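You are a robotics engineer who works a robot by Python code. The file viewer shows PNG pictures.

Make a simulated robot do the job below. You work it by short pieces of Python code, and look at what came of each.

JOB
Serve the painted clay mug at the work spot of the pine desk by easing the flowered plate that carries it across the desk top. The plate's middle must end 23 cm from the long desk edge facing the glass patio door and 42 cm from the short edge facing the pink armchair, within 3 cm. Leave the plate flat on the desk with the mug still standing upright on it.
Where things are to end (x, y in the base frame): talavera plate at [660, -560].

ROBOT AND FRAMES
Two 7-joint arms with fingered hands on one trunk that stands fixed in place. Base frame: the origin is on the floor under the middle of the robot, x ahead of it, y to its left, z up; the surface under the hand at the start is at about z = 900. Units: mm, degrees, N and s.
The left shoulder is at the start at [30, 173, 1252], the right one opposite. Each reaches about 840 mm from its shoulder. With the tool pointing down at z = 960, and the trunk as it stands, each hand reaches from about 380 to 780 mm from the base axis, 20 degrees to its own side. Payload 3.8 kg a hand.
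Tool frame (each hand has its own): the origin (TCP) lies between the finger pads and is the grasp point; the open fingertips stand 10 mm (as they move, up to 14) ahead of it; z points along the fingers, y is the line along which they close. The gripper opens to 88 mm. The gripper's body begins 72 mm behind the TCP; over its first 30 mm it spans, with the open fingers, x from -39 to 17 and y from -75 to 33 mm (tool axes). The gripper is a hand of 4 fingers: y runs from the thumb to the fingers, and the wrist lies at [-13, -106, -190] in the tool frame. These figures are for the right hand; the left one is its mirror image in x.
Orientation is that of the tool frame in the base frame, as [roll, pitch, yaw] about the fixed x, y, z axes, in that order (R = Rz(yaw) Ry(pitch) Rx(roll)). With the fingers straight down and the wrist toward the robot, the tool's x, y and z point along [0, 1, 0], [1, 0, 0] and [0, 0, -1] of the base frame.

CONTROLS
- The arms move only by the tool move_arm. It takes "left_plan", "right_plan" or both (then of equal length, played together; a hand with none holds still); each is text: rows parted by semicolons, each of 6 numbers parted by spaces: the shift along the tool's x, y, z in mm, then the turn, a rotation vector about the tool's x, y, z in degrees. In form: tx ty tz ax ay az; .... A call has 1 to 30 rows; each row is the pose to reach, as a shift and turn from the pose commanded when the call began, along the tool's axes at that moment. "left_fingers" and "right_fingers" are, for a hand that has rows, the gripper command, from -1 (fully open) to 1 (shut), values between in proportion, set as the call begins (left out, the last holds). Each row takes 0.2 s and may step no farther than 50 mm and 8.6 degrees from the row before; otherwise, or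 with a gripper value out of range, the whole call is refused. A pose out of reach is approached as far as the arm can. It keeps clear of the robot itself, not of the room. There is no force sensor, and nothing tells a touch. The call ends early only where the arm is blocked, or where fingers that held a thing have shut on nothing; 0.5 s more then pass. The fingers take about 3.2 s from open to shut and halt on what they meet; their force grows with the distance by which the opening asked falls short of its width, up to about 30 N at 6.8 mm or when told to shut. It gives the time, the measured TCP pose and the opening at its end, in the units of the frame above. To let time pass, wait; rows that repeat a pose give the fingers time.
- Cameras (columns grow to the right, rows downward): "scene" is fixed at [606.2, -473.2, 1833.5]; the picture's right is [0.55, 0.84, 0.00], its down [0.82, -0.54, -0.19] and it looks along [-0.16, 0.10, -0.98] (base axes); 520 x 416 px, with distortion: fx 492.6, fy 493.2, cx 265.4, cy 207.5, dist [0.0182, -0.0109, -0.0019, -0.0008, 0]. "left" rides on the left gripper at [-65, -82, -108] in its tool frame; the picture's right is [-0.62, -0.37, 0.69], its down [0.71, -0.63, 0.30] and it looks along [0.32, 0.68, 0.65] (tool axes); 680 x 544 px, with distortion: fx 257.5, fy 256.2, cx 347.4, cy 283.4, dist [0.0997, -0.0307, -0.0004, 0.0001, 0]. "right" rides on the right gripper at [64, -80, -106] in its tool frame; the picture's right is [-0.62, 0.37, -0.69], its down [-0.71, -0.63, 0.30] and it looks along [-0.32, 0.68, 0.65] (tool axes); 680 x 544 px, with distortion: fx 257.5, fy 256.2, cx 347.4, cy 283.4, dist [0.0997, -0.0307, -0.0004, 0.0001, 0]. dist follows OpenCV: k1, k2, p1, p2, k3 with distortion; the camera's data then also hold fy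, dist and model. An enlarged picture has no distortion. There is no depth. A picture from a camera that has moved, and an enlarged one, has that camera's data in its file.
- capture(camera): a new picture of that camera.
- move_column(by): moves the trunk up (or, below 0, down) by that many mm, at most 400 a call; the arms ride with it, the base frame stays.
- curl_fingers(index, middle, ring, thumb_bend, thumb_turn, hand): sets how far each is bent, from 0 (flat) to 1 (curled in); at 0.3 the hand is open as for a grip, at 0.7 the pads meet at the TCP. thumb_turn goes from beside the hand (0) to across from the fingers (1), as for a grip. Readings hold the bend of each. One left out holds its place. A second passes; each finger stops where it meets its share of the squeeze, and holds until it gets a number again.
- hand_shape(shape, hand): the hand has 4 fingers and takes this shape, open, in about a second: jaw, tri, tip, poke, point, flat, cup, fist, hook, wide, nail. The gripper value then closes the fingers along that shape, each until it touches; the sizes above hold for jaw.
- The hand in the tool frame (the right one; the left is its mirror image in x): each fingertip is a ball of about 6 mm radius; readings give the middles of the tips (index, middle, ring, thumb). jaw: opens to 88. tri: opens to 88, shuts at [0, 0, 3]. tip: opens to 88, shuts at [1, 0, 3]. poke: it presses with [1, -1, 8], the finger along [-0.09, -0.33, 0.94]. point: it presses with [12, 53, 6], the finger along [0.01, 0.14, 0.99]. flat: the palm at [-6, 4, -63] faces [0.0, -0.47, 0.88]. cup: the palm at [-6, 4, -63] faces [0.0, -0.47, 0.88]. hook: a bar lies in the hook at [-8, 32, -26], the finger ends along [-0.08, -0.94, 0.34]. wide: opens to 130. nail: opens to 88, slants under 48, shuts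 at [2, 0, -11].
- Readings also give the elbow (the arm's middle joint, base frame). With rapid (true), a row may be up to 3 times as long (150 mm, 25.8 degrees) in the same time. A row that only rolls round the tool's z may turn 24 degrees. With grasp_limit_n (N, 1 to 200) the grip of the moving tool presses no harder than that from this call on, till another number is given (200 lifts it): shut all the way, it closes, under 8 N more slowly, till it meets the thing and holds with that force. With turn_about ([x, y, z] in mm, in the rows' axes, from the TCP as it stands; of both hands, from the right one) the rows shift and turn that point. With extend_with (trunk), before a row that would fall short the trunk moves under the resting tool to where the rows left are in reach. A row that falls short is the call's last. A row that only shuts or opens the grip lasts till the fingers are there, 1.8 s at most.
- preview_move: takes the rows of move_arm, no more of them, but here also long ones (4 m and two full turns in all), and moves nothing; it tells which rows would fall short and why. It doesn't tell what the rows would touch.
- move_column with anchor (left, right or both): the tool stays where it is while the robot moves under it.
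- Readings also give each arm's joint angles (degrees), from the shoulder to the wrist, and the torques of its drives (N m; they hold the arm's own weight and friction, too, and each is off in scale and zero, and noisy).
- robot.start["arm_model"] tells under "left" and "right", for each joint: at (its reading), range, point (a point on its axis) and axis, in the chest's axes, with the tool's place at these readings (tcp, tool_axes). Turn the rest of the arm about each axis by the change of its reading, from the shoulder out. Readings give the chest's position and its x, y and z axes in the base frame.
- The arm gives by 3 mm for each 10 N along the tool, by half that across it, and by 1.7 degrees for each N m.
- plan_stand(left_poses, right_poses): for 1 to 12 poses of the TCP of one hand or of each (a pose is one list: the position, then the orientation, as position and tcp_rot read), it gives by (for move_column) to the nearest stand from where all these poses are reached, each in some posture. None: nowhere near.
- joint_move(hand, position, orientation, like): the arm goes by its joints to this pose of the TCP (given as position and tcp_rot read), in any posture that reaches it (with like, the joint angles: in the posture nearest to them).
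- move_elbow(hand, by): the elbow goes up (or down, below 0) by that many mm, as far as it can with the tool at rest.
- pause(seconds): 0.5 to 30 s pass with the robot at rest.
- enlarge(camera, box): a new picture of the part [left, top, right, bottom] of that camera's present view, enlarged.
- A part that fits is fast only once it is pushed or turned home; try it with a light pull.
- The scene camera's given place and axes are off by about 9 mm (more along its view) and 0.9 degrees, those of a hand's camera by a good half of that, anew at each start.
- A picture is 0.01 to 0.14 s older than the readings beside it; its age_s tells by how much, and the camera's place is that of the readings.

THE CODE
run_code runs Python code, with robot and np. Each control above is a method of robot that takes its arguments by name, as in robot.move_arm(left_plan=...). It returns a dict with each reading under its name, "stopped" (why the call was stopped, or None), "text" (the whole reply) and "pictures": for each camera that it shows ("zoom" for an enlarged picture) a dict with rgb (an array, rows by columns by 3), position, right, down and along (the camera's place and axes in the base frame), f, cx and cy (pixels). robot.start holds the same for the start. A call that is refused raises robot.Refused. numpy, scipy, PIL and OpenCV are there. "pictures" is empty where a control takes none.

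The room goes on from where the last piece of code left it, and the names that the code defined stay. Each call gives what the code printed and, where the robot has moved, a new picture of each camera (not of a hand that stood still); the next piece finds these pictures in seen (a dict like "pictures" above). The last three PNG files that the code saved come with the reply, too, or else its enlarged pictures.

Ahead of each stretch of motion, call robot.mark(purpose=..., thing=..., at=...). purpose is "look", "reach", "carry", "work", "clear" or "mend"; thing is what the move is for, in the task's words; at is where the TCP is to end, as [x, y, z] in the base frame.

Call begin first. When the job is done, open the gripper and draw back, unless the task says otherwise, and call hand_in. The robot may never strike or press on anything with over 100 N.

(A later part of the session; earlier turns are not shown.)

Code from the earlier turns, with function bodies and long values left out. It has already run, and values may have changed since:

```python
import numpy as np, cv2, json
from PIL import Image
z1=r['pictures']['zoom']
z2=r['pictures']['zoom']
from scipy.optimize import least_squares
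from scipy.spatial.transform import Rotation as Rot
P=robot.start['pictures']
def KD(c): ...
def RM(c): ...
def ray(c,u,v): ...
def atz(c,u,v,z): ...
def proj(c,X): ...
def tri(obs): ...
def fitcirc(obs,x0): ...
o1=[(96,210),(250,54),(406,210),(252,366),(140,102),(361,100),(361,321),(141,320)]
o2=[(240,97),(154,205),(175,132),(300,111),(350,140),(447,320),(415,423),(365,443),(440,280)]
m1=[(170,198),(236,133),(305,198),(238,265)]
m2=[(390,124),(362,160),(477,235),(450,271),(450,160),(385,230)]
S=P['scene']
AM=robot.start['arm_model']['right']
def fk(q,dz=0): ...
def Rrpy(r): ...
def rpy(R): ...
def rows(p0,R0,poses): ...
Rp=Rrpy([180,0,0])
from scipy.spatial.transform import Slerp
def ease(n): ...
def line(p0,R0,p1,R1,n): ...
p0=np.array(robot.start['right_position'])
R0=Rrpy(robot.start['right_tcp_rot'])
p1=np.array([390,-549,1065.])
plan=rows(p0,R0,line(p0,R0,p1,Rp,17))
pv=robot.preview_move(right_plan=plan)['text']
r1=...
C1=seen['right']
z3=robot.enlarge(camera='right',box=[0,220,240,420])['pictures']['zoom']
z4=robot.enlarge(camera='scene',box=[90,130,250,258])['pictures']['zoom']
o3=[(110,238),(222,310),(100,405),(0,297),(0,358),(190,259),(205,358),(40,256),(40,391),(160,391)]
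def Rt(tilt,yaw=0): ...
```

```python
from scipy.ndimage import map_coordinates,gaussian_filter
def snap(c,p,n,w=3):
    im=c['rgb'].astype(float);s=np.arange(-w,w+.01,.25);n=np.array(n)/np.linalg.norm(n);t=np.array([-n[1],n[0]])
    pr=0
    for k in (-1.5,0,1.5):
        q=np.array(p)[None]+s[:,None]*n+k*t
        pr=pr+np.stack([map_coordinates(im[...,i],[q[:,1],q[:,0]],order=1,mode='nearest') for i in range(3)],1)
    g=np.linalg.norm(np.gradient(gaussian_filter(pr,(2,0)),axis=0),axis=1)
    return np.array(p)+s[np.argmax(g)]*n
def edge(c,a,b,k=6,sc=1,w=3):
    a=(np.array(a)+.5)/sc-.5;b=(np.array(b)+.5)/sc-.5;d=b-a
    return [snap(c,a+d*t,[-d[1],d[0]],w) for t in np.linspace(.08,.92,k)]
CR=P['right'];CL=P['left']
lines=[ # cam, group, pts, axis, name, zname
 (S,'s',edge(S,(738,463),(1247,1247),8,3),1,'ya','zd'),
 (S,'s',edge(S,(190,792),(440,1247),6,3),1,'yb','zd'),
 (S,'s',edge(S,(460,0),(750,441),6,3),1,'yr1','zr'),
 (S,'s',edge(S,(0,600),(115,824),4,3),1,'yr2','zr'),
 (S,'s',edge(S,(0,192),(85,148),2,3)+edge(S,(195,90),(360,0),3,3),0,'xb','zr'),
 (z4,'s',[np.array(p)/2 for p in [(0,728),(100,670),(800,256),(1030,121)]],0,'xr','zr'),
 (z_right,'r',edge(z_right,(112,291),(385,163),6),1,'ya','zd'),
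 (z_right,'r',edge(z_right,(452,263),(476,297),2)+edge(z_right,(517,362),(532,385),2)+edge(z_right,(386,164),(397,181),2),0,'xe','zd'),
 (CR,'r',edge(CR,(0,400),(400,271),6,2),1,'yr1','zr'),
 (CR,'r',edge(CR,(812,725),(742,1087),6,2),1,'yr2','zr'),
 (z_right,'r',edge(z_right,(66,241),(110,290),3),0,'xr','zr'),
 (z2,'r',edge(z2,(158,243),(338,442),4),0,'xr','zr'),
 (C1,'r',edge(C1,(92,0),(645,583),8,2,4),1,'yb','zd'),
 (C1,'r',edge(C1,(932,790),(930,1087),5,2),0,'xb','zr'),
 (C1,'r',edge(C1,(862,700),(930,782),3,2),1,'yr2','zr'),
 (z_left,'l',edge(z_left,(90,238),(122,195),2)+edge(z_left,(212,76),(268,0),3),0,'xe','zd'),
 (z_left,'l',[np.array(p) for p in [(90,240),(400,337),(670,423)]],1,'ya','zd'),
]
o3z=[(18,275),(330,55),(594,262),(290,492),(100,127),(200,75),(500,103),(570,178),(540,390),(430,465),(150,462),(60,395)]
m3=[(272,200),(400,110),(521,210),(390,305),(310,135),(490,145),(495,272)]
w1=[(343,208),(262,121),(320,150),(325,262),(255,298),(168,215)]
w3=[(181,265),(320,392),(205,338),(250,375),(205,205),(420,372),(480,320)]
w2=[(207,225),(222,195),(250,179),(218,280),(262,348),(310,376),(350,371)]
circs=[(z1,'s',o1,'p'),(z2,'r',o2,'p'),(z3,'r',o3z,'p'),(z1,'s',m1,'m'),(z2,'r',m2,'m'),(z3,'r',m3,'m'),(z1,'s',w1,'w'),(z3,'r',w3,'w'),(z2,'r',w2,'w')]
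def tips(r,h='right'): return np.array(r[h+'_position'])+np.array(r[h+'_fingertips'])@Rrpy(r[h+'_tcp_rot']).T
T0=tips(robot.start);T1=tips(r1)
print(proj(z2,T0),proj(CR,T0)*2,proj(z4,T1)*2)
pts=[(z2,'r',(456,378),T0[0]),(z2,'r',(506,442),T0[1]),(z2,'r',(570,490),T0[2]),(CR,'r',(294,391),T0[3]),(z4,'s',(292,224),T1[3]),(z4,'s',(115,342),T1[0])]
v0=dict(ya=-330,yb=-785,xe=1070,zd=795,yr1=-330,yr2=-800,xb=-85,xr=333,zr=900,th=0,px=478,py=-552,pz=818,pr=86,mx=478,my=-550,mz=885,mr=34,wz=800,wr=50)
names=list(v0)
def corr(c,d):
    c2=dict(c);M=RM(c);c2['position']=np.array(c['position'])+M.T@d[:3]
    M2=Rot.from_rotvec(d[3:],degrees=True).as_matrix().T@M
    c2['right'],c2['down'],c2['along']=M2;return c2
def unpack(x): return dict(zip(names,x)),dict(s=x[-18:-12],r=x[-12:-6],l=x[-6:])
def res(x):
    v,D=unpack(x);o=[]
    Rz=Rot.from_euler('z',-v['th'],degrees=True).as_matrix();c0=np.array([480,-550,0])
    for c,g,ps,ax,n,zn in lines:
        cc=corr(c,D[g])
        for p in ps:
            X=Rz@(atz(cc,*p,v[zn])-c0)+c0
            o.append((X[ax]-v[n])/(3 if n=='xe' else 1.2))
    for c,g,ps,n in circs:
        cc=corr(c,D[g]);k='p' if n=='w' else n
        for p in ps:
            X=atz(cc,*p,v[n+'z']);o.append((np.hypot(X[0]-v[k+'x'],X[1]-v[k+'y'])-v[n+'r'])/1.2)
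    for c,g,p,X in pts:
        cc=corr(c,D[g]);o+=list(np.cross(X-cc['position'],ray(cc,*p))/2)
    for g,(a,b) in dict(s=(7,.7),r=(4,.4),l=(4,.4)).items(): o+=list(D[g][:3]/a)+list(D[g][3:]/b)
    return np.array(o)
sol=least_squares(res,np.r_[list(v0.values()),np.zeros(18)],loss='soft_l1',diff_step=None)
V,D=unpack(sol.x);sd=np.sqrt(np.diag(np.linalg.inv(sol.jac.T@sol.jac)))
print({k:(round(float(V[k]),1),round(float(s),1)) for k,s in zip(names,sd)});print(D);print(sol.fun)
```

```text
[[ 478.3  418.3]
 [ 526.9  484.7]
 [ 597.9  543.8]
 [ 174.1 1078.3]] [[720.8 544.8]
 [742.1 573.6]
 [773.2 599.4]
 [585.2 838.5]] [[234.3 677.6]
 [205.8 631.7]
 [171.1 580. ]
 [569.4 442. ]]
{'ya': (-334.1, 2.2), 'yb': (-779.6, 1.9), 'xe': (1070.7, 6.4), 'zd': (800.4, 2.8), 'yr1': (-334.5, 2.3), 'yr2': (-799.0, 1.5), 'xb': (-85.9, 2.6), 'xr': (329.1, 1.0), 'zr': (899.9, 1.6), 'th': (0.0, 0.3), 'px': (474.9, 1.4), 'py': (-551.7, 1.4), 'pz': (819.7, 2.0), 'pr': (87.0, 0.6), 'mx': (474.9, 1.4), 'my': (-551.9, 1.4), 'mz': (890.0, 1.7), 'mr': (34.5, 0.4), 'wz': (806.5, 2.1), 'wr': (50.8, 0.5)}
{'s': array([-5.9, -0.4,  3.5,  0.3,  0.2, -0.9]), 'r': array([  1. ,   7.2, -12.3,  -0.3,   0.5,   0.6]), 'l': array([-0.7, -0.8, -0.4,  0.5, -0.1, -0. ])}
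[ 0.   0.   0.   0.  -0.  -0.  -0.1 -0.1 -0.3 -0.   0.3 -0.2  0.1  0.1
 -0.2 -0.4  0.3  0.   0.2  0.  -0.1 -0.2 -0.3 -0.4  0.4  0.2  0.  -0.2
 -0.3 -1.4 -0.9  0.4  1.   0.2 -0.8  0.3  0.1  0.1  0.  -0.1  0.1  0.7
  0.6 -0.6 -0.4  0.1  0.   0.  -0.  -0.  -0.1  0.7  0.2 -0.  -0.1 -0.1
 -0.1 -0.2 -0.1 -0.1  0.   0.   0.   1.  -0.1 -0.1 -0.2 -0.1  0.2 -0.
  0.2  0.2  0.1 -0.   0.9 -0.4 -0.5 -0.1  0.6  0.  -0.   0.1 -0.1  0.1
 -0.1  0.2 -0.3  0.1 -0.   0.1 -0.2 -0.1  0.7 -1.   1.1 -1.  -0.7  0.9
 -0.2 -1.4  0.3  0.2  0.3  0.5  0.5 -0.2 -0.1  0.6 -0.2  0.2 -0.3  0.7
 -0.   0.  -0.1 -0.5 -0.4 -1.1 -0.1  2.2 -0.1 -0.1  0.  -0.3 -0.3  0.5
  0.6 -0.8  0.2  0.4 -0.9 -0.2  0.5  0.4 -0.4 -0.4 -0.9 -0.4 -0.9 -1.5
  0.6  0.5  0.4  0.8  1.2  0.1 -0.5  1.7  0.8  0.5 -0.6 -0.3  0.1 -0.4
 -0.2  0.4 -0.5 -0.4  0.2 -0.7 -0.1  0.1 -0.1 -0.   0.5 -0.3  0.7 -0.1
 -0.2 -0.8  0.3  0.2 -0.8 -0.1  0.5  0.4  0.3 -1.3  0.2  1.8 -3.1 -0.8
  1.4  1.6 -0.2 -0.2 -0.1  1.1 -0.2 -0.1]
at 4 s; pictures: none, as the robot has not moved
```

```python
pts_all=pts; pts=pts_all[4:]
s2=least_squares(res,sol.x,loss='soft_l1');V2,D2=unpack(s2.x);print({k:round(float(v),1) for k,v in V2.items()},D2)
pts=pts_all
def ik(p,R,q0,dz):
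    lo,hi=np.array(AM['range']).T
    def f(q):
        a,B,_=fk(q,dz);return np.r_[a-p,Rot.from_matrix(B.T@R).as_rotvec(degrees=True)*3,(q-q0)*.02]
    s=least_squares(f,np.clip(q0,lo+.1,hi-.1),bounds=(lo,hi));return s.x,np.abs(s.fun[:6]).max()
for dz,te in((-145,6),(-145,10)):
    q=np.array(r1['right_joint angles'])
    for p,t in [([385,-551,870],0),([385,-551,815],0),([430,-553,815],te*.2),([480,-555,815],te*.5),([530,-558,815],te*.8),([580,-561,815],te),([545,-558,900],te),([500,-550,960],te)]:
        q,e=ik(np.array(p),Rt(t),q,dz);print(dz,p,q,round(e,1),fk(q,dz)[2][3])
for z in (750,800,850,900,950):
    print(z,atz(S,1420/3,620/3,z),atz(S,1550/3,790/3,z),atz(CL,420,292,z),atz(CL,380,240,z))
```

```text
{'ya': -333.6, 'yb': -778.0, 'xe': 1069.1, 'zd': 797.7, 'yr1': -334.0, 'yr2': -797.6, 'xb': -85.5, 'xr': 328.4, 'zr': 896.6, 'th': 0.3, 'px': 474.0, 'py': -550.8, 'pz': 816.6, 'pr': 86.8, 'mx': 473.9, 'my': -551.1, 'mz': 886.8, 'mr': 34.5, 'wz': 803.5, 'wr': 50.7} {'s': array([-7.6, -1.2,  8.5,  0.3,  0.3, -1.2]), 'r': array([-1. , 10.2, -9.8, -0.1,  0.5,  0.5]), 'l': array([-0.4, -0.1,  0. ,  0.2, -0. , -0. ])}
-145 [385, -551, 870] [  -3.9   52.9  -61.9  103.5  164.    -8.8 -104.2] 0.0 [ 297.8 -248.2 1273.2]
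-145 [385, -551, 815] [  0.5  60.8 -59.1 101.  164.   -4.1 -99.1] 0.0 [ 319.1 -253.2 1228.9]
-145 [430, -553, 815] [  2.3  62.2 -56.   91.8 164.  -10.7 -97.7] 0.0 [ 322.2 -257.7 1218.2]
-145 [480, -555, 815] [  5.1  64.4 -52.2  80.4 164.  -17.8 -96.5] 0.0 [ 325.6 -265.9 1201.2]
-145 [530, -558, 815] [  9.2  67.7 -47.9  66.3 164.  -25.8 -96. ] 0.0 [ 328.3 -278.6 1175.6]
-145 [580, -561, 815] [ 15.4  73.8 -42.8  45.6 164.  -37.3 -97.1] 0.0 [ 328.1 -297.  1131.6]
-145 [545, -558, 900] [  6.6  58.2 -46.   66.2 161.4 -32.9 -99.2] 0.0 [ 311.3 -279.5 1227.2]
-145 [500, -550, 960] [  -1.6   46.4  -51.2   81.3  157.8  -30.2 -100.1] 0.0 [ 278.5 -263.7 1294.2]
-145 [385, -551, 870] [  -3.9   52.9  -61.9  103.5  164.    -8.8 -104.2] 0.0 [ 297.8 -248.2 1273.2]
-145 [385, -551, 815] [  0.5  60.8 -59.1 101.  164.   -4.1 -99.1] 0.0 [ 319.1 -253.2 1228.9]
-145 [430, -553, 815] [  2.2  62.  -56.1  92.4 164.   -9.6 -97.3] 0.0 [ 321.9 -257.7 1218.9]
-145 [480, -555, 815] [  4.8  64.  -52.5  82.1 164.  -14.9 -95.4] 0.0 [ 325.  -265.4 1203.6]
-145 [530, -558, 815] [  8.5  66.9 -48.6  69.6 164.  -20.8 -94. ] 0.0 [ 327.7 -276.6 1181.2]
-145 [580, -561, 815] [ 13.8  71.9 -43.8  52.  164.  -30.1 -94.1] 0.0 [ 328.6 -292.5 1144.6]
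-145 [545, -558, 900] [  5.6  56.9 -47.   70.6 161.4 -26.9 -96.8] 0.0 [ 308.6 -277.  1235.4]
-145 [500, -550, 960] [ -2.6  45.3 -52.5  84.9 157.9 -24.6 -98. ] 0.0 [ 274.4 -261.9 1300.3]
750 [682.2  32.7 750. ] [834.1  34.3 750. ] [670.4  -6.1 750. ] [883.5 -16.7 750. ]
800 [678.7   9.3 800. ] [823.6  10.9 800. ] [637.9 -16.3 800. ] [829.8 -25.8 800. ]
850 [675.2 -14.  850. ] [813.  -12.6 850. ] [605.4 -26.6 850. ] [776. -35. 850.]
900 [671.7 -37.4 900. ] [802.5 -36.  900. ] [572.9 -36.8 900. ] [722.2 -44.2 900. ]
950 [668.2 -60.7 950. ] [792.  -59.4 950. ] [540.3 -47.  950. ] [668.5 -53.3 950. ]
at 4 s; pictures: none, as the robot has not moved
```

```python
robot.mark(purpose='reach',thing='flowered plate',at=[390,-549,925])
r2=robot.move_column(by=-140);print(r2['text'])
z5=robot.enlarge(camera='scene',box=[110,150,270,278])['pictures']['zoom']
Image.fromarray(z5['rgb']).resize((1040,832),Image.LANCZOS).save('z5.png')
```

```text
time: 6.4
left_position: [427.4, -42.3, 1005.0]
left_tcp_rot: [180.0, -0.2, 90.0]
left_grip_width: 87.5
left_shape: jaw
left_bend: [0.3, 0.3, 0.3, 0.3, 0.97]
left_fingertips: [[-4.8, 49.6, 2.3], [8.8, 50.1, 2.2], [22.7, 49.4, -0.2], [1.0, -49.9, 0.3]]
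left_joint angles: [-84.9, 51.6, -61.5, 121.7, 34.8, 10.0, 3.3]
left_joint torques: [-1.77, -11.04, -2.87, -2.94, 0.1, -0.44, 0.06]
left_elbow: [85.1, -6.7, 1377.3]
right_position: [390.1, -547.6, 925.0]
right_tcp_rot: [180.0, 0.1, 0.0]
right_grip_width: 87.8
right_shape: jaw
right_bend: [0.3, 0.3, 0.3, 0.3, 0.97]
right_fingertips: [[5.3, 49.0, 2.2], [-8.6, 49.4, 3.5], [-23.3, 49.6, 0.2], [0.0, -49.4, 0.7]]
right_joint angles: [-8.5, 46.3, -64.5, 103.8, 161.9, -14.8, -106.2]
right_joint torques: [-3.03, -10.41, -2.55, -3.6, -0.05, 0.27, 0.12]
right_elbow: [276.1, -242.7, 1315.5]
trunk travel left (down, up): [-119.0, 471.0]
chest position: [0.6, -0.3, 1112.0]
chest axes: [[1.0, 0.0, -0.0003], [0.0, 1.0, 0.0001], [0.0003, -0.0001, 1.0]]
at 6 s; pictures: scene, right, left, z5.png
```

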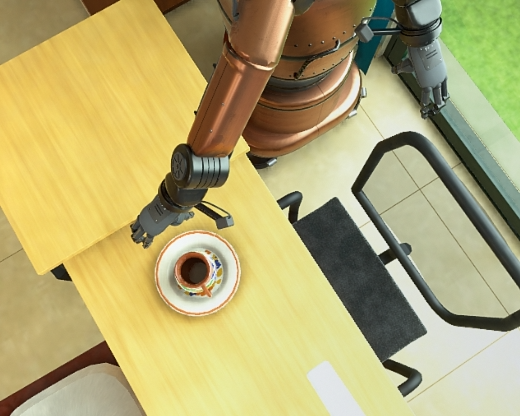

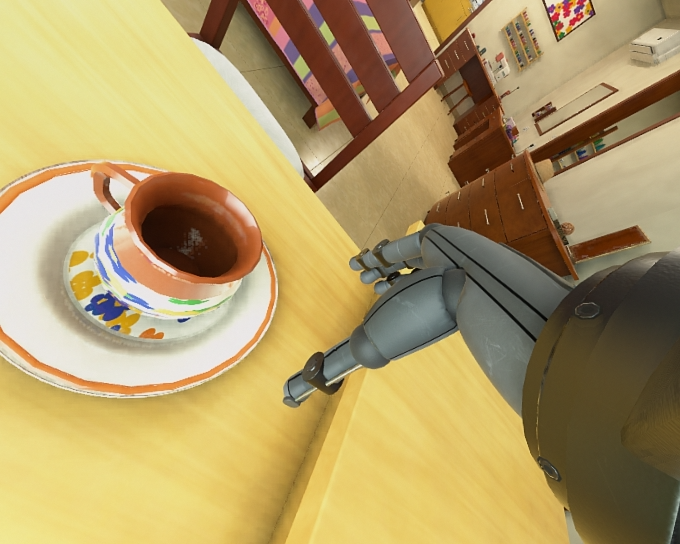

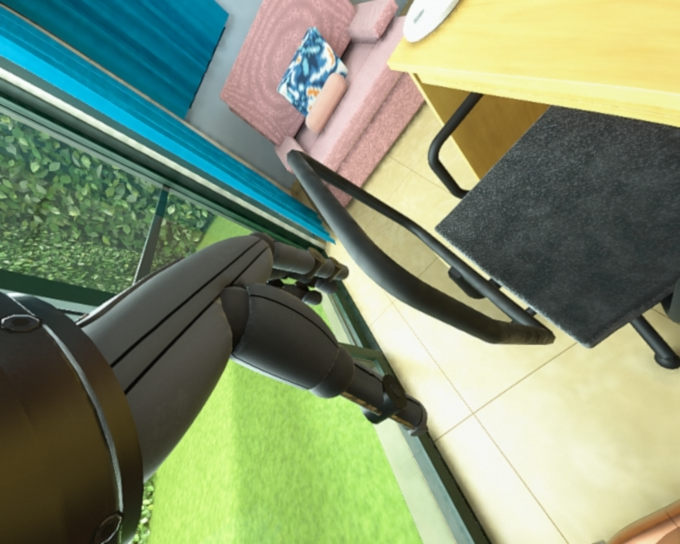

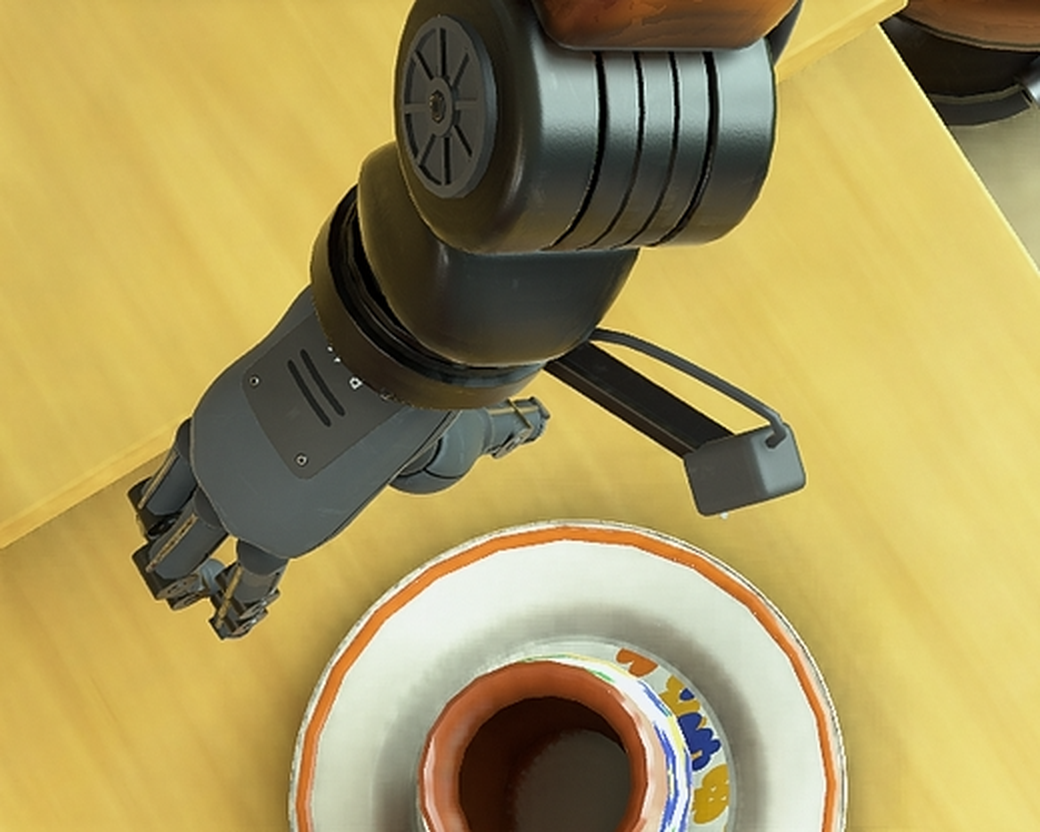

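```python
C2=seen['right'];L2=seen['left']
def circle(x,y,z,r,n=72):
    a=np.linspace(0,2*np.pi,n,endpoint=False);return np.c_[x+r*np.cos(a),y+r*np.sin(a),np.full(n,z)]
def overlay(c,g,fn,sc=2,extra=[]):
    im=cv2.resize(c['rgb'],None,fx=sc,fy=sc,interpolation=cv2.INTER_CUBIC).copy();cc=corr(c,D[g])
    sets=extra or [circle(V['px'],V['py'],V['pz'],V['pr']),circle(V['mx'],V['my'],V['mz'],V['mr'],36),np.c_[np.full(40,V['xr']),np.linspace(-800,-335,40),np.full(40,V['zr'])],np.c_[np.linspace(330,700,40),np.full(40,V['yb']),np.full(40,V['zd'])]]
    for X in sets:
        for u,v in proj(cc,X):
            if abs(u)<3000 and abs(v)<3000: cv2.circle(im,(int((u+.5)*sc),int((v+.5)*sc)),2,(255,0,255),-1)
    Image.fromarray(im).save(fn)
o5=[(0,188),(50,166),(100,160),(150,167),(277,290),(268,329),(230,368),(180,391),(125,398),(60,388),(0,355)]
m5=[(125,208),(175,172),(262,245),(210,283),(140,182),(230,192),(160,268)]
circs+=[(C2,'r',o5,'p'),(C2,'r',m5,'m')]
lines+=[(C2,'r',edge(C2,(161,0),(357,247),8,1,3),1,'yb','zd')]
pts=pts_all+[(z5,'s',(534/2,417/2),tips(r2)[3]),(z5,'s',(234/2,621/2),tips(r2)[0])]
sol=least_squares(res,sol.x,loss='soft_l1');V,D=unpack(sol.x);sd=np.sqrt(np.diag(np.linalg.inv(sol.jac.T@sol.jac)))
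print({k:(round(float(V[k]),1),round(float(s),1)) for k,s in zip(names,sd)});print(D)
overlay(C2,'r','ov.png')
print(tri([(corr(CL,D['l']),418,108),(corr(L2,D['l']),388,61),(corr(z_right,D['r']),385,163)]))
```

```text
{'ya': (-332.4, 1.6), 'yb': (-780.4, 1.5), 'xe': (1075.4, 4.4), 'zd': (798.5, 1.7), 'yr1': (-332.9, 1.8), 'yr2': (-799.5, 1.3), 'xb': (-87.9, 2.1), 'xr': (329.0, 0.9), 'zr': (899.7, 1.5), 'th': (0.1, 0.3), 'px': (475.4, 1.0), 'py': (-551.0, 1.2), 'pz': (818.7, 1.6), 'pr': (87.3, 0.4), 'mx': (475.5, 1.0), 'my': (-551.5, 1.2), 'mz': (889.6, 1.5), 'mr': (34.5, 0.3), 'wz': (805.7, 1.7), 'wr': (51.0, 0.4)}
{'s': array([-4.6, -0.3, -0.3,  0.3,  0.2, -1. ]), 'r': array([  0.7,   6.9, -14. ,  -0.3,   0.5,   0.6]), 'l': array([-1.6,  0.1,  0.4,  0.4, -0.2, -0.1])}
(array([1071.8, -333.5,  798. ]), [np.float64(2.09498642111752), np.float64(1.262788760049553), np.float64(0.8731095108648746)])
at 6 s; pictures: ov.png
```

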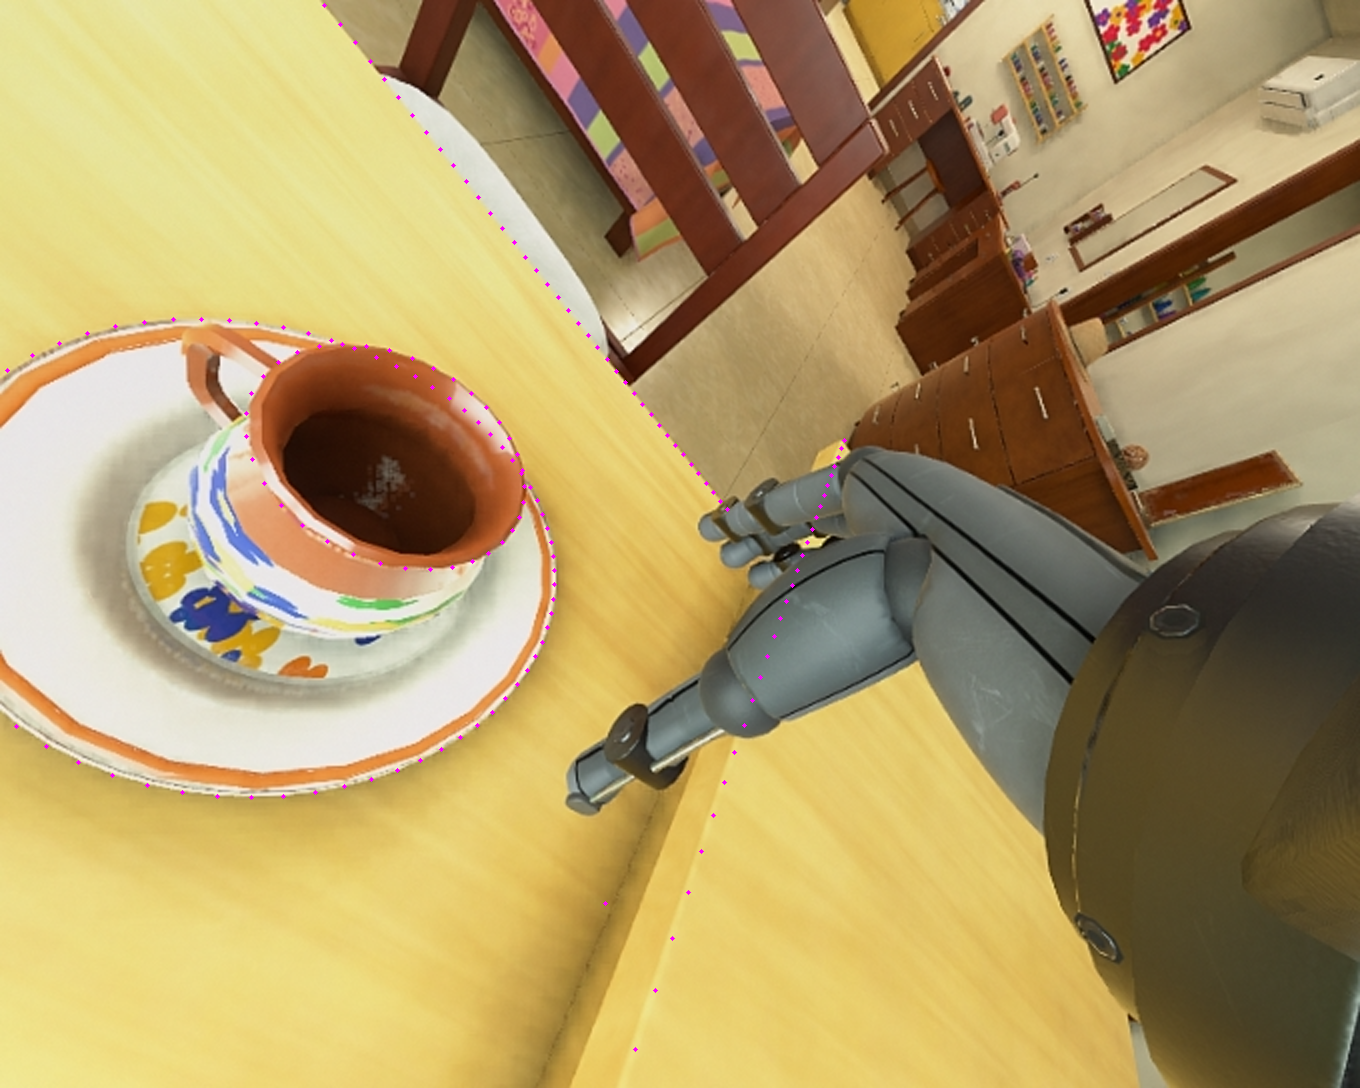

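```python
p2=np.array([390,-549,925.]);p3=np.array([385,-551,814.]);R3=Rt(0,-3)
plan=rows(p2,Rp,line(p2,Rp,p3,R3,9))
print(robot.preview_move(right_plan=plan+'; '+rows(p2,Rp,[([480,-556,814],Rt(4,-3)),([576,-561,815],Rt(8,-3))]))['text'])
robot.mark(purpose='reach',thing='flowered plate',at=p3.tolist())
r3=robot.move_arm(right_plan=plan);print(r3['stopped'],[(k,v) for k,v in r3.items() if k.startswith('right') or k.startswith('chest p')])
```

```text
every row is in reach
right fingertips at the last pose, as now bent (base frame): [[578.0, -609.0, 812.0], [565.0, -609.0, 809.0], [550.0, -609.0, 810.0], [578.0, -510.0, 813.0]]
None [('right_position', [385.0, -549.6, 811.7]), ('right_tcp_rot', [-179.8, 0.2, -2.7]), ('right_grip_width', 87.8), ('right_shape', 'jaw'), ('right_bend', [0.3, 0.3, 0.3, 0.3, 0.97]), ('right_fingertips', [[5.3, 49.0, 2.2], [-8.6, 49.4, 3.5], [-23.3, 49.6, 0.2], [0.0, -49.4, 0.7]]), ('right_joint angles', [2.8, 59.6, -55.1, 99.7, 139.2, -7.8, -73.6]), ('right_joint torques', [-3.72, -13.02, -3.42, -2.76, 0.03, -0.03, 0.09]), ('right_elbow', [317.4, -263.0, 1237.6]), ("right joints allow a turn about the tool's z of", [110.0, -190.0]), ('chest position', [0.4, -0.1, 1111.6])]
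at 9 s; pictures: scene, right
```

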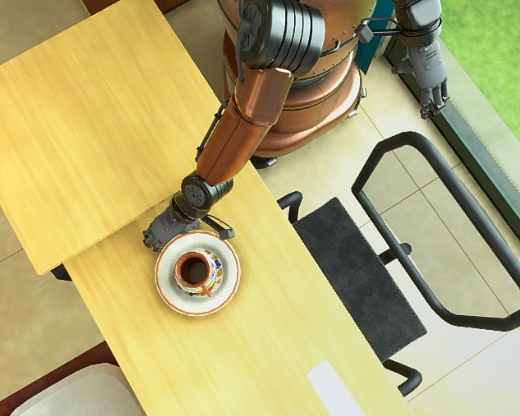

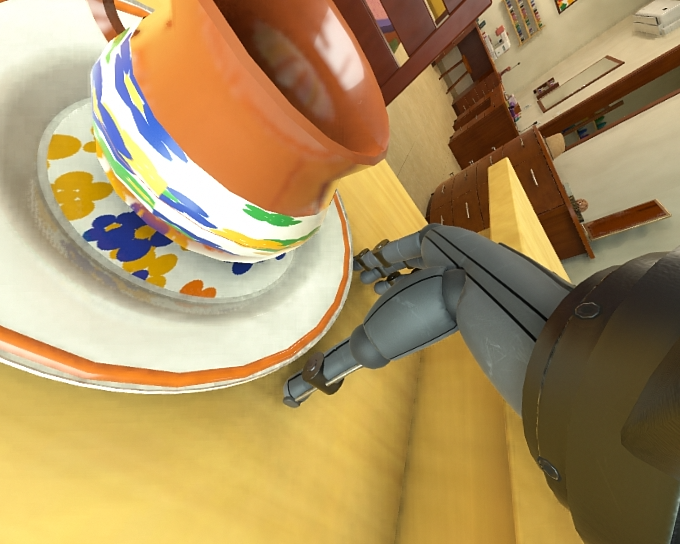

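```python
C3=seen['right']
overlay(C3,'r','ov.png',extra=[circle(V['px'],V['py'],V['pz'],V['pr']),circle(V['mx'],V['my'],V['mz'],V['mr'],36),tips(r3)])
p4=np.array([445,-554.5,816.]);R4=Rt(2,-3)
robot.mark(purpose='work',thing='flowered plate',at=[576,-561,816])
r4=robot.move_arm(right_plan=rows(p3,R3,line(p3,R3,p4,R4,12)));print(r4['stopped'],[(k,r4[k]) for k in ('right_position','right_tcp_rot','right_fingertips','right_joint angles','right_joint torques')])
C4=r4['pictures']['right']
z6=robot.enlarge(camera='scene',box=[130,205,290,333])['pictures']['zoom']
Image.fromarray(z6['rgb']).resize((1040,832),Image.LANCZOS).save('z6.png')
```

```text
None [('right_position', [444.3, -553.9, 813.9]), ('right_tcp_rot', [179.9, -1.9, -2.7]), ('right_fingertips', [[5.3, 49.0, 2.2], [-8.6, 49.4, 3.5], [-23.3, 49.6, 0.2], [0.7, -49.0, 0.7]]), ('right_joint angles', [7.3, 59.4, -46.6, 87.7, 139.3, -17.3, -74.8]), ('right_joint torques', [-4.7, -15.41, -2.61, -3.94, -0.14, 0.2, 0.13])]
Traceback (most recent call last):
  File "code11", line 7, in <module>
    C4=r4['pictures']['right']
       ~~~~~~~~~~~~~~^^^^^^^^^
KeyError: 'right'
at 12 s; pictures: scene, right, ov.png
```

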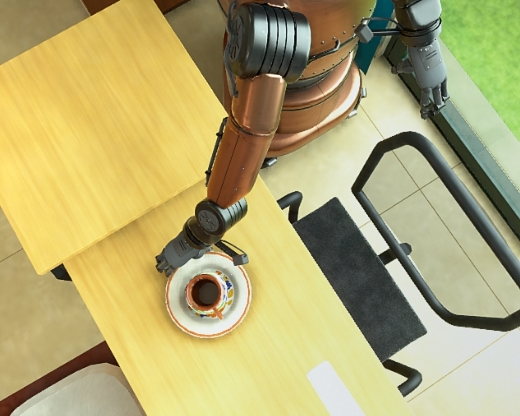

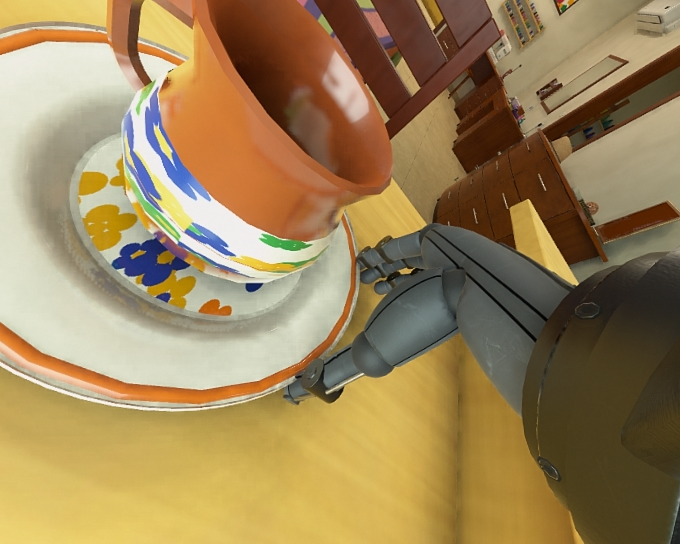

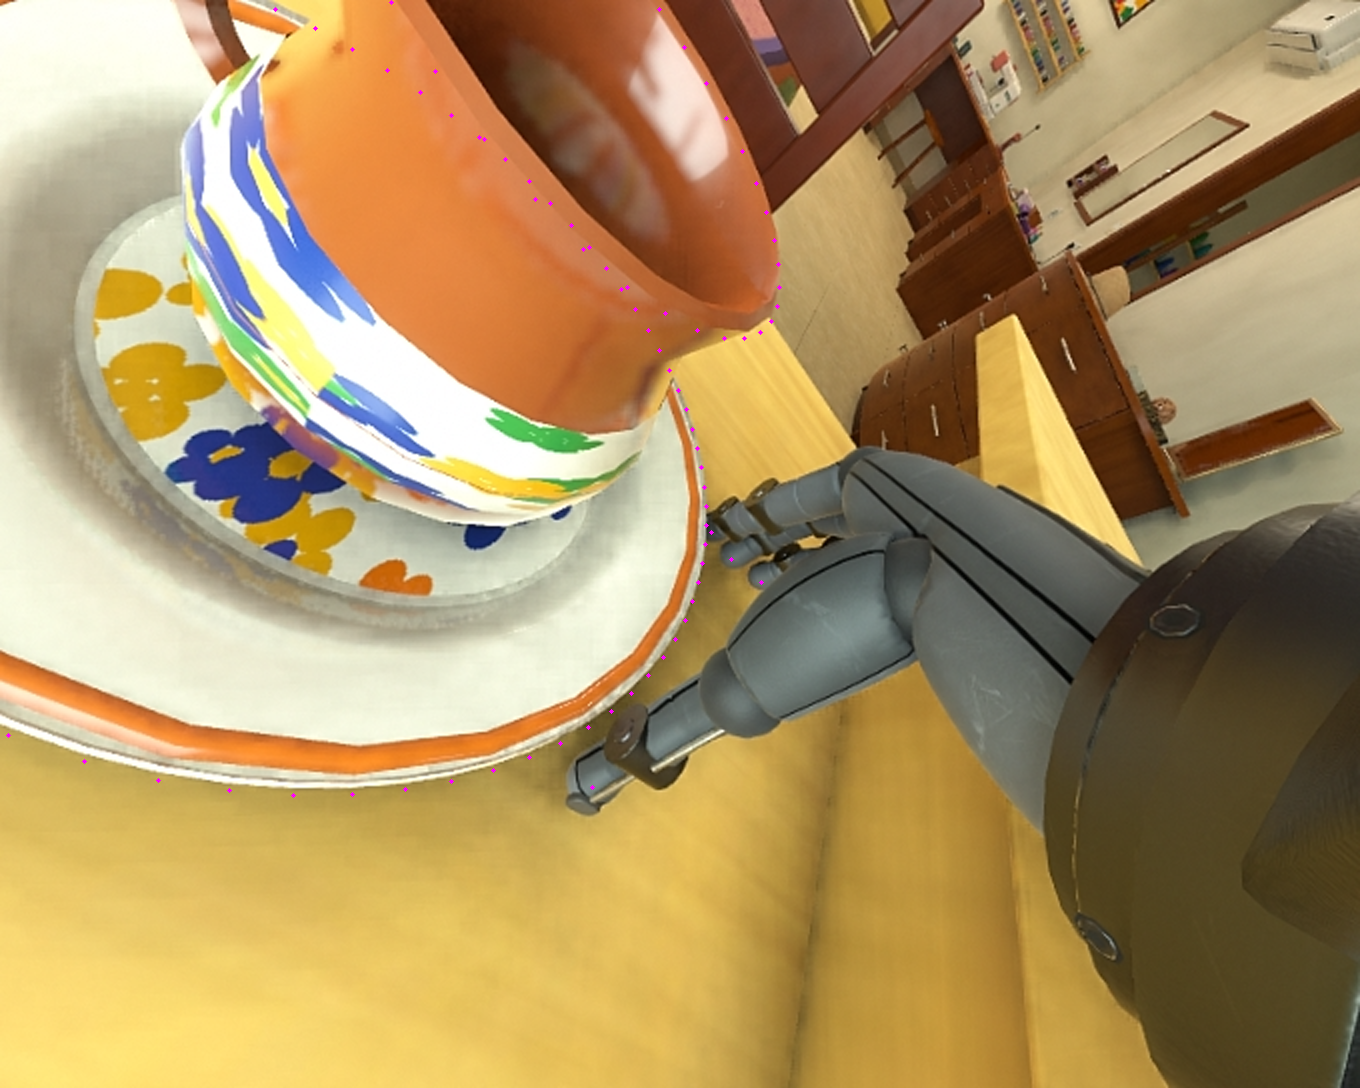

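```python
C4=seen['right']
def findplate(c,g,x0,z,r,w=14,it=3):
    cc=corr(c,D[g]);ctr=np.array(x0,float)
    for k in range(it):
        X=circle(*ctr,z,r,60);uv=proj(cc,X);c0=proj(cc,[*ctr,z])[0]
        Q=np.array([atz(cc,*snap(c,p,p-c0,w if k==0 else 5),z)[:2] for p in uv])
        s=least_squares(lambda p:np.linalg.norm(Q-p[:2],axis=1)-p[2],[*ctr,r],loss='cauchy',f_scale=1);ctr=s.x[:2]
    return s.x,np.median(np.abs(s.fun))
z6=robot.enlarge(camera='scene',box=[130,230,290,358])['pictures']['zoom']
g=atz(corr(S,D['s']),208,294,V['pz']);print(g)
pc,e=findplate(z6,'s',g[:2],V['pz'],V['pr'],w=6);print(pc,e,pc[:2]-r4['right_position'][:2])
print(findplate(z1,'s',[475,-551],V['pz'],V['pr'],w=6))
ex=[circle(pc[0],pc[1],V['pz'],V['pr']),circle(pc[0],pc[1],V['mz'],V['mr'],36),circle(pc[0],pc[1],V['wz'],V['wr'],36)]
overlay(z6,'s','z6.png',extra=ex);overlay(C4,'r','ov.png',extra=ex)
```

```text
[ 524.3 -555.8  818.7]
[ 523.3 -555.2   87.2] 1.088058767770093 [79.  -1.3]
(array([ 476.3, -551.5,   86.7]), np.float64(0.4378213629962673))
at 14 s; pictures: z6.png, ov.png
```

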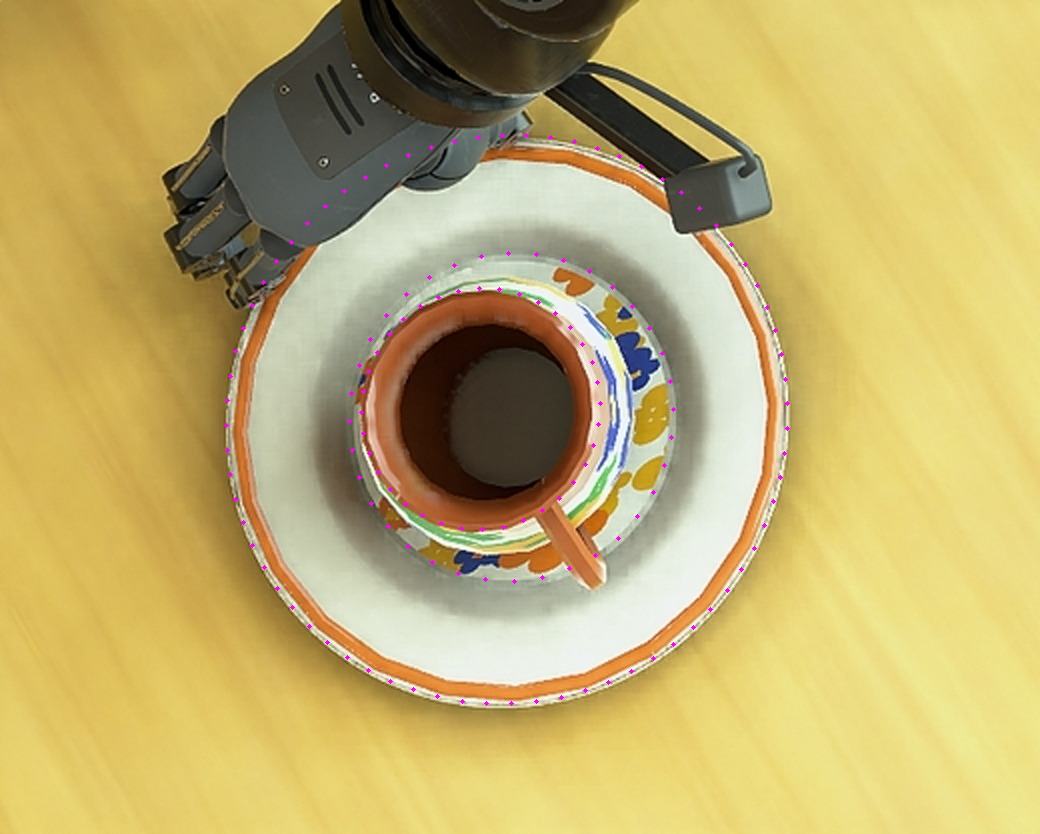

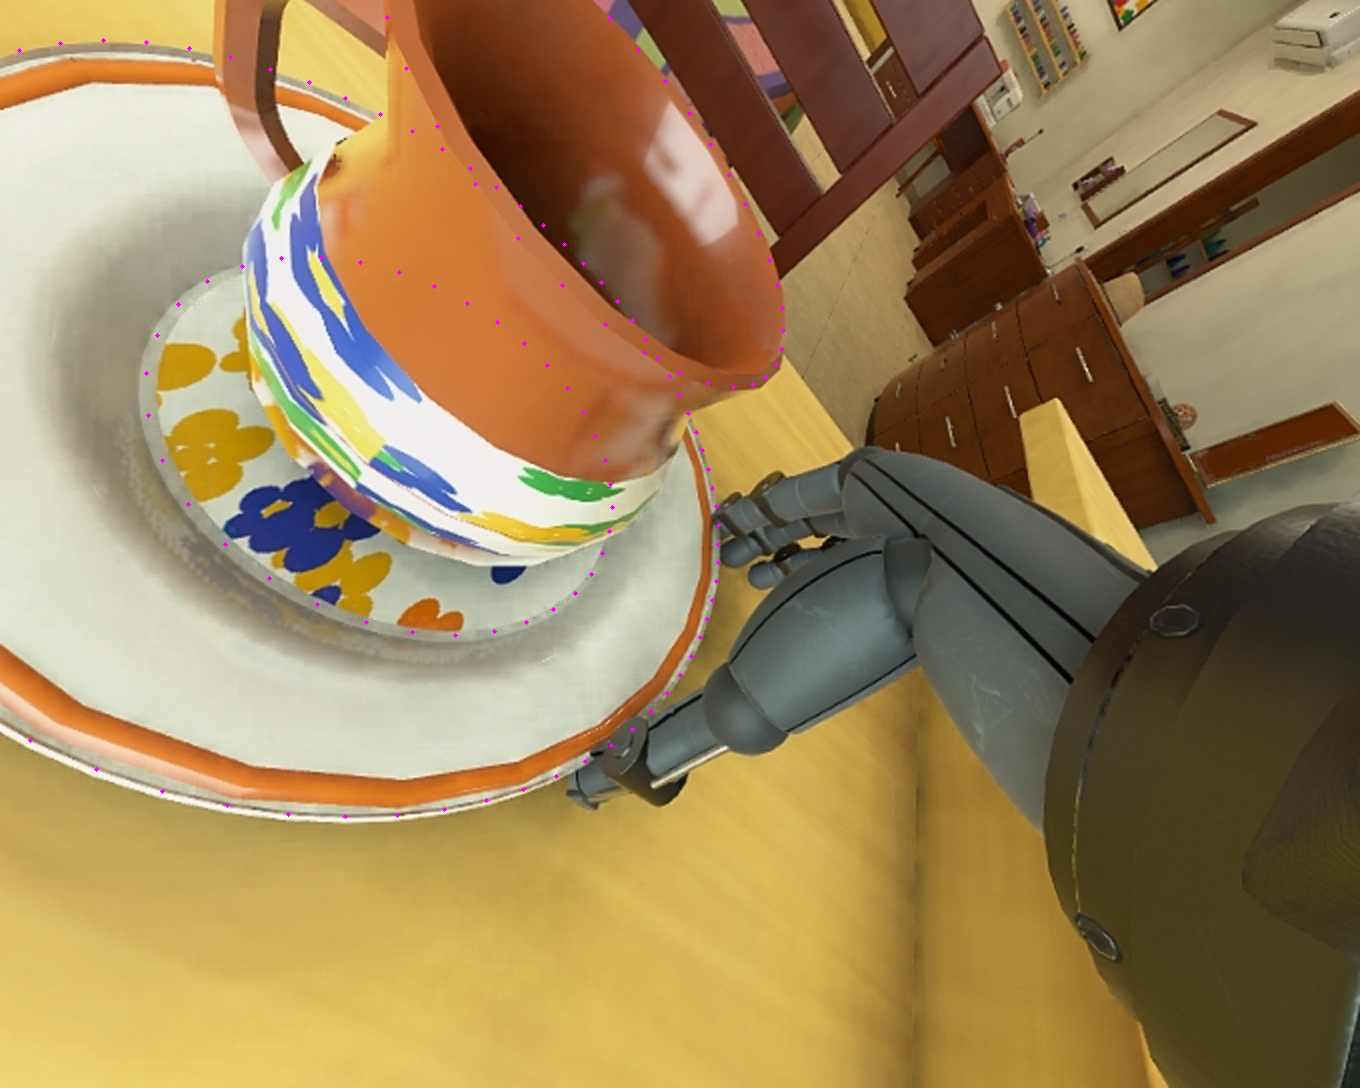

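```python
p5=np.array([580,-560.5,816.]);R5=Rt(8,-3)
plan=rows(p4,R4,line(p4,R4,p5,R5,20))
pv=robot.preview_move(right_plan=plan)['text'];print(pv)
if 'would fall short' not in pv:
    robot.mark(purpose='work',thing='flowered plate',at=p5.tolist())
    r5=robot.move_arm(right_plan=plan);print(r5['stopped'],[(k,r5[k]) for k in ('right_position','right_tcp_rot','right_fingertips','right_joint angles','right_joint torques')])
    z7=robot.enlarge(camera='scene',box=[160,280,320,408])['pictures']['zoom']
    pc,e=findplate(z7,'s',np.array(r5['right_position'][:2])+[79,-1.3],V['pz'],V['pr'],w=8);print(pc,e)
    overlay(z7,'s','z7.png',extra=[circle(pc[0],pc[1],V['pz'],V['pr']),circle(pc[0],pc[1],V['mz'],V['mr'],36)])
```

```text
every row is in reach
right fingertips at the last pose, as now bent (base frame): [[582.0, -610.0, 813.0], [569.0, -609.0, 810.0], [554.0, -608.0, 811.0], [583.0, -513.0, 814.0]]
None [('right_position', [578.6, -560.2, 813.9]), ('right_tcp_rot', [-179.9, -8.0, -2.9]), ('right_fingertips', [[5.2, 50.1, 2.2], [-8.6, 49.4, 3.5], [-23.3, 49.6, 0.2], [0.4, -45.8, 0.7]]), ('right_joint angles', [20.1, 70.5, -27.0, 47.3, 141.4, -39.0, -82.6]), ('right_joint torques', [-5.16, -19.1, -1.08, -5.19, -0.4, 0.16, 0.17])]
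[ 658.6 -559.1   86.9] 0.6756141555081214
at 20 s; pictures: scene, right, z7.png
```

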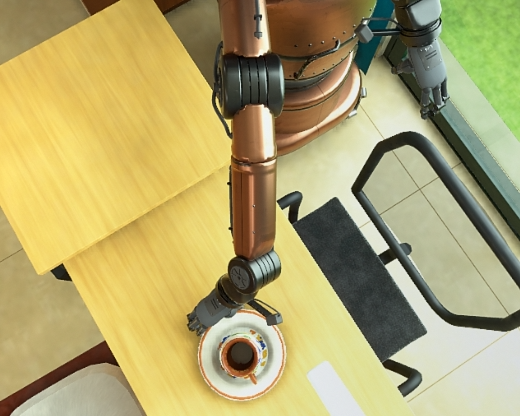

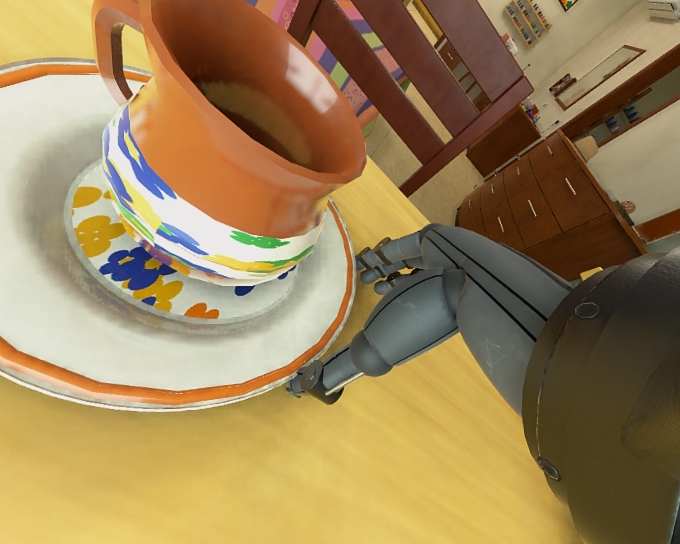

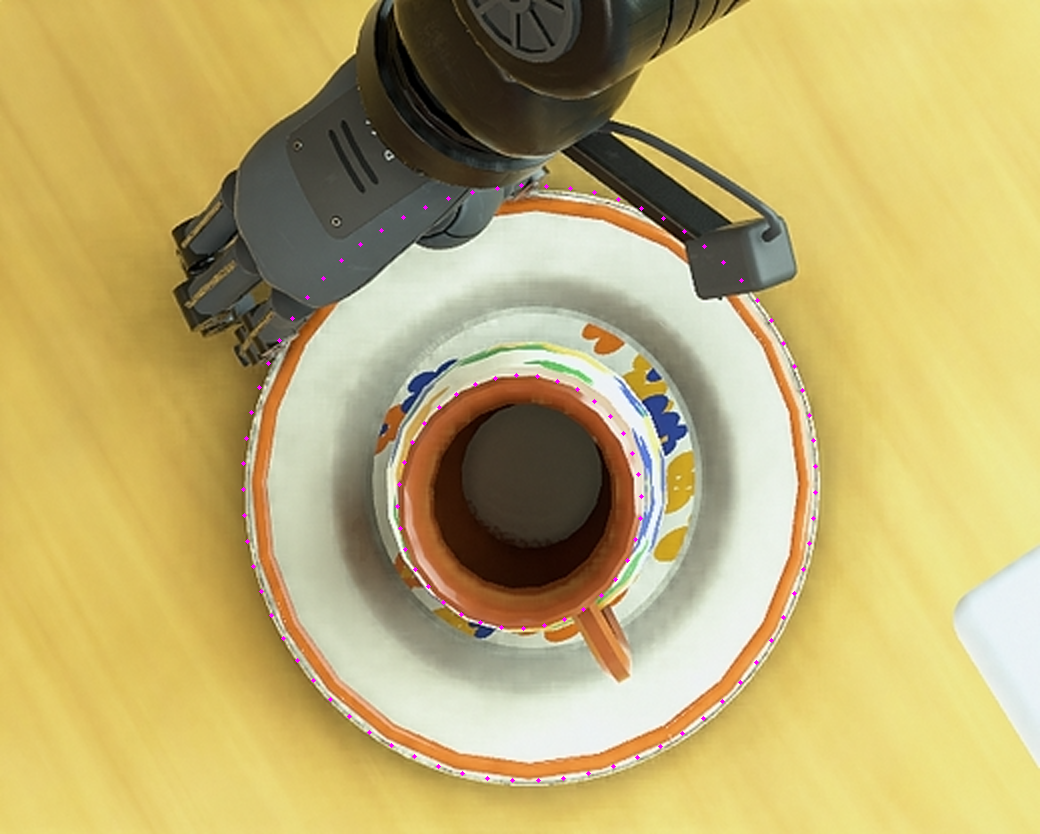

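```python
pm=np.array([505,-557,816.]);p6=np.array([485,-548,975.])
poses=[((1-s)**2*p5+2*s*(1-s)*pm+s*s*p6,R5) for s in ease(12)]
plan=rows(p5,R5,poses)
pv=robot.preview_move(right_plan=plan)['text'];print(pv)
if 'would fall short' not in pv:
    robot.mark(purpose='clear',thing='flowered plate',at=p6.tolist())
    r6=robot.move_arm(right_plan=plan);print(r6['stopped'],[(k,r6[k]) for k in ('right_position','right_tcp_rot','right_grip_width','right_fingertips')])
    z8=robot.enlarge(camera='scene',box=[160,280,320,408])['pictures']['zoom']
    pc,e=findplate(z8,'s',pc[:2],V['pz'],V['pr'],w=8);print(pc,e,'from long edge',V['ya']-pc[1],'from short edge',V['xe']-pc[0])
    overlay(z8,'s','z8.png',extra=[circle(pc[0],pc[1],V['pz'],V['pr']),circle(pc[0],pc[1],V['mz'],V['mr'],36)])
```

```text
every row is in reach
right fingertips at the last pose, as now bent (base frame): [[488.0, -597.0, 972.0], [474.0, -597.0, 969.0], [460.0, -596.0, 971.0], [489.0, -501.0, 973.0]]
None [('right_position', [484.4, -547.1, 975.0]), ('right_tcp_rot', [-179.9, -8.0, -3.0]), ('right_grip_width', 86.2), ('right_fingertips', [[5.2, 50.1, 2.2], [-8.6, 49.4, 3.5], [-23.3, 49.6, 0.2], [0.0, -50.9, 1.2]])]
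[ 659.6 -558.    86.3] 0.4167151325295748 from long edge 225.59269895796956 from short edge 415.8129108519795
at 25 s; pictures: scene, right, z8.png
```

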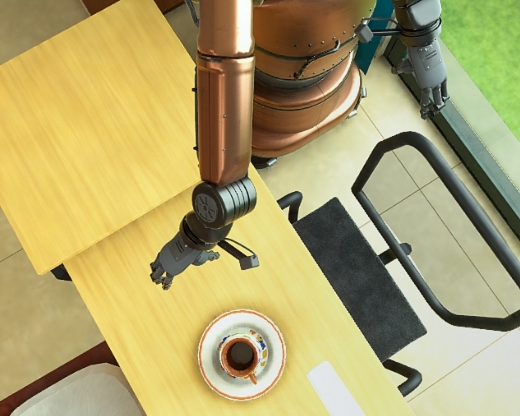

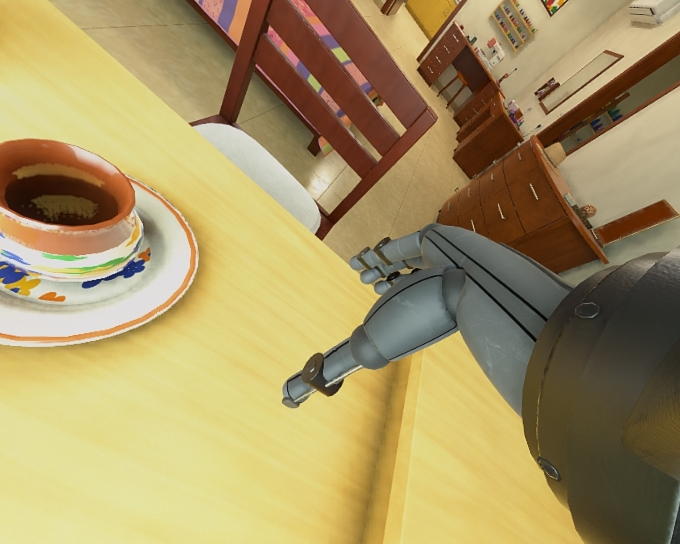

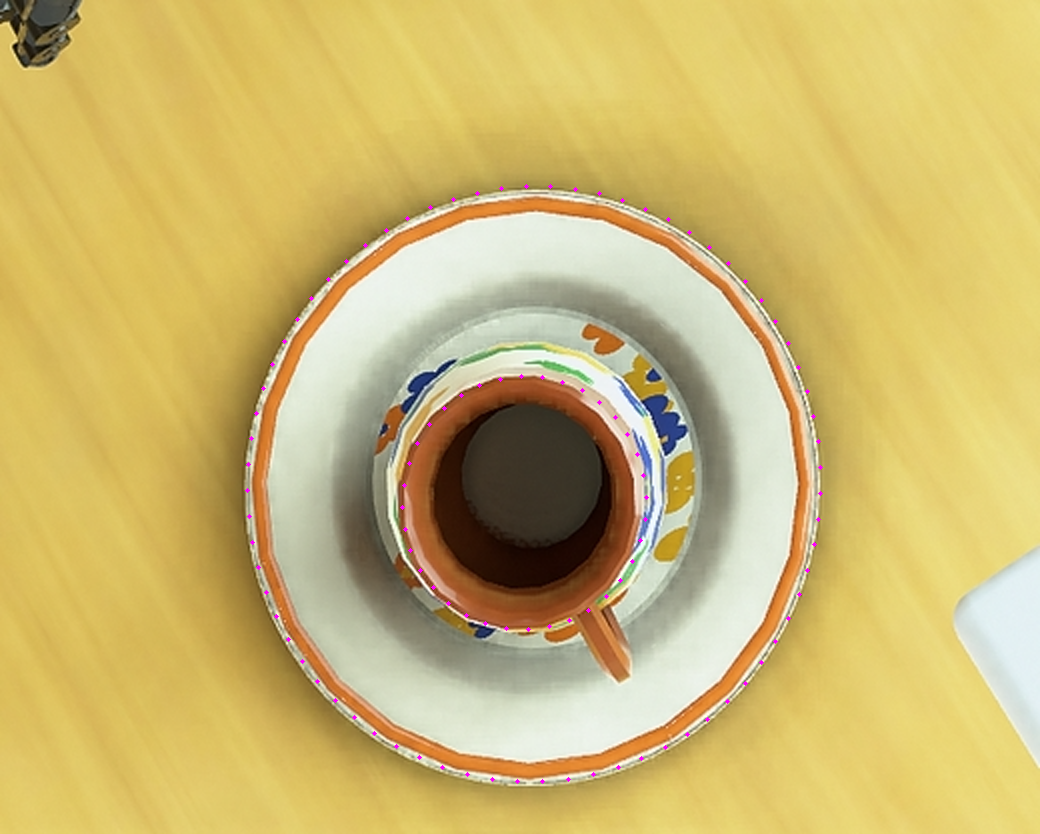

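Request:
hand_in()

```text
Handed in.
```

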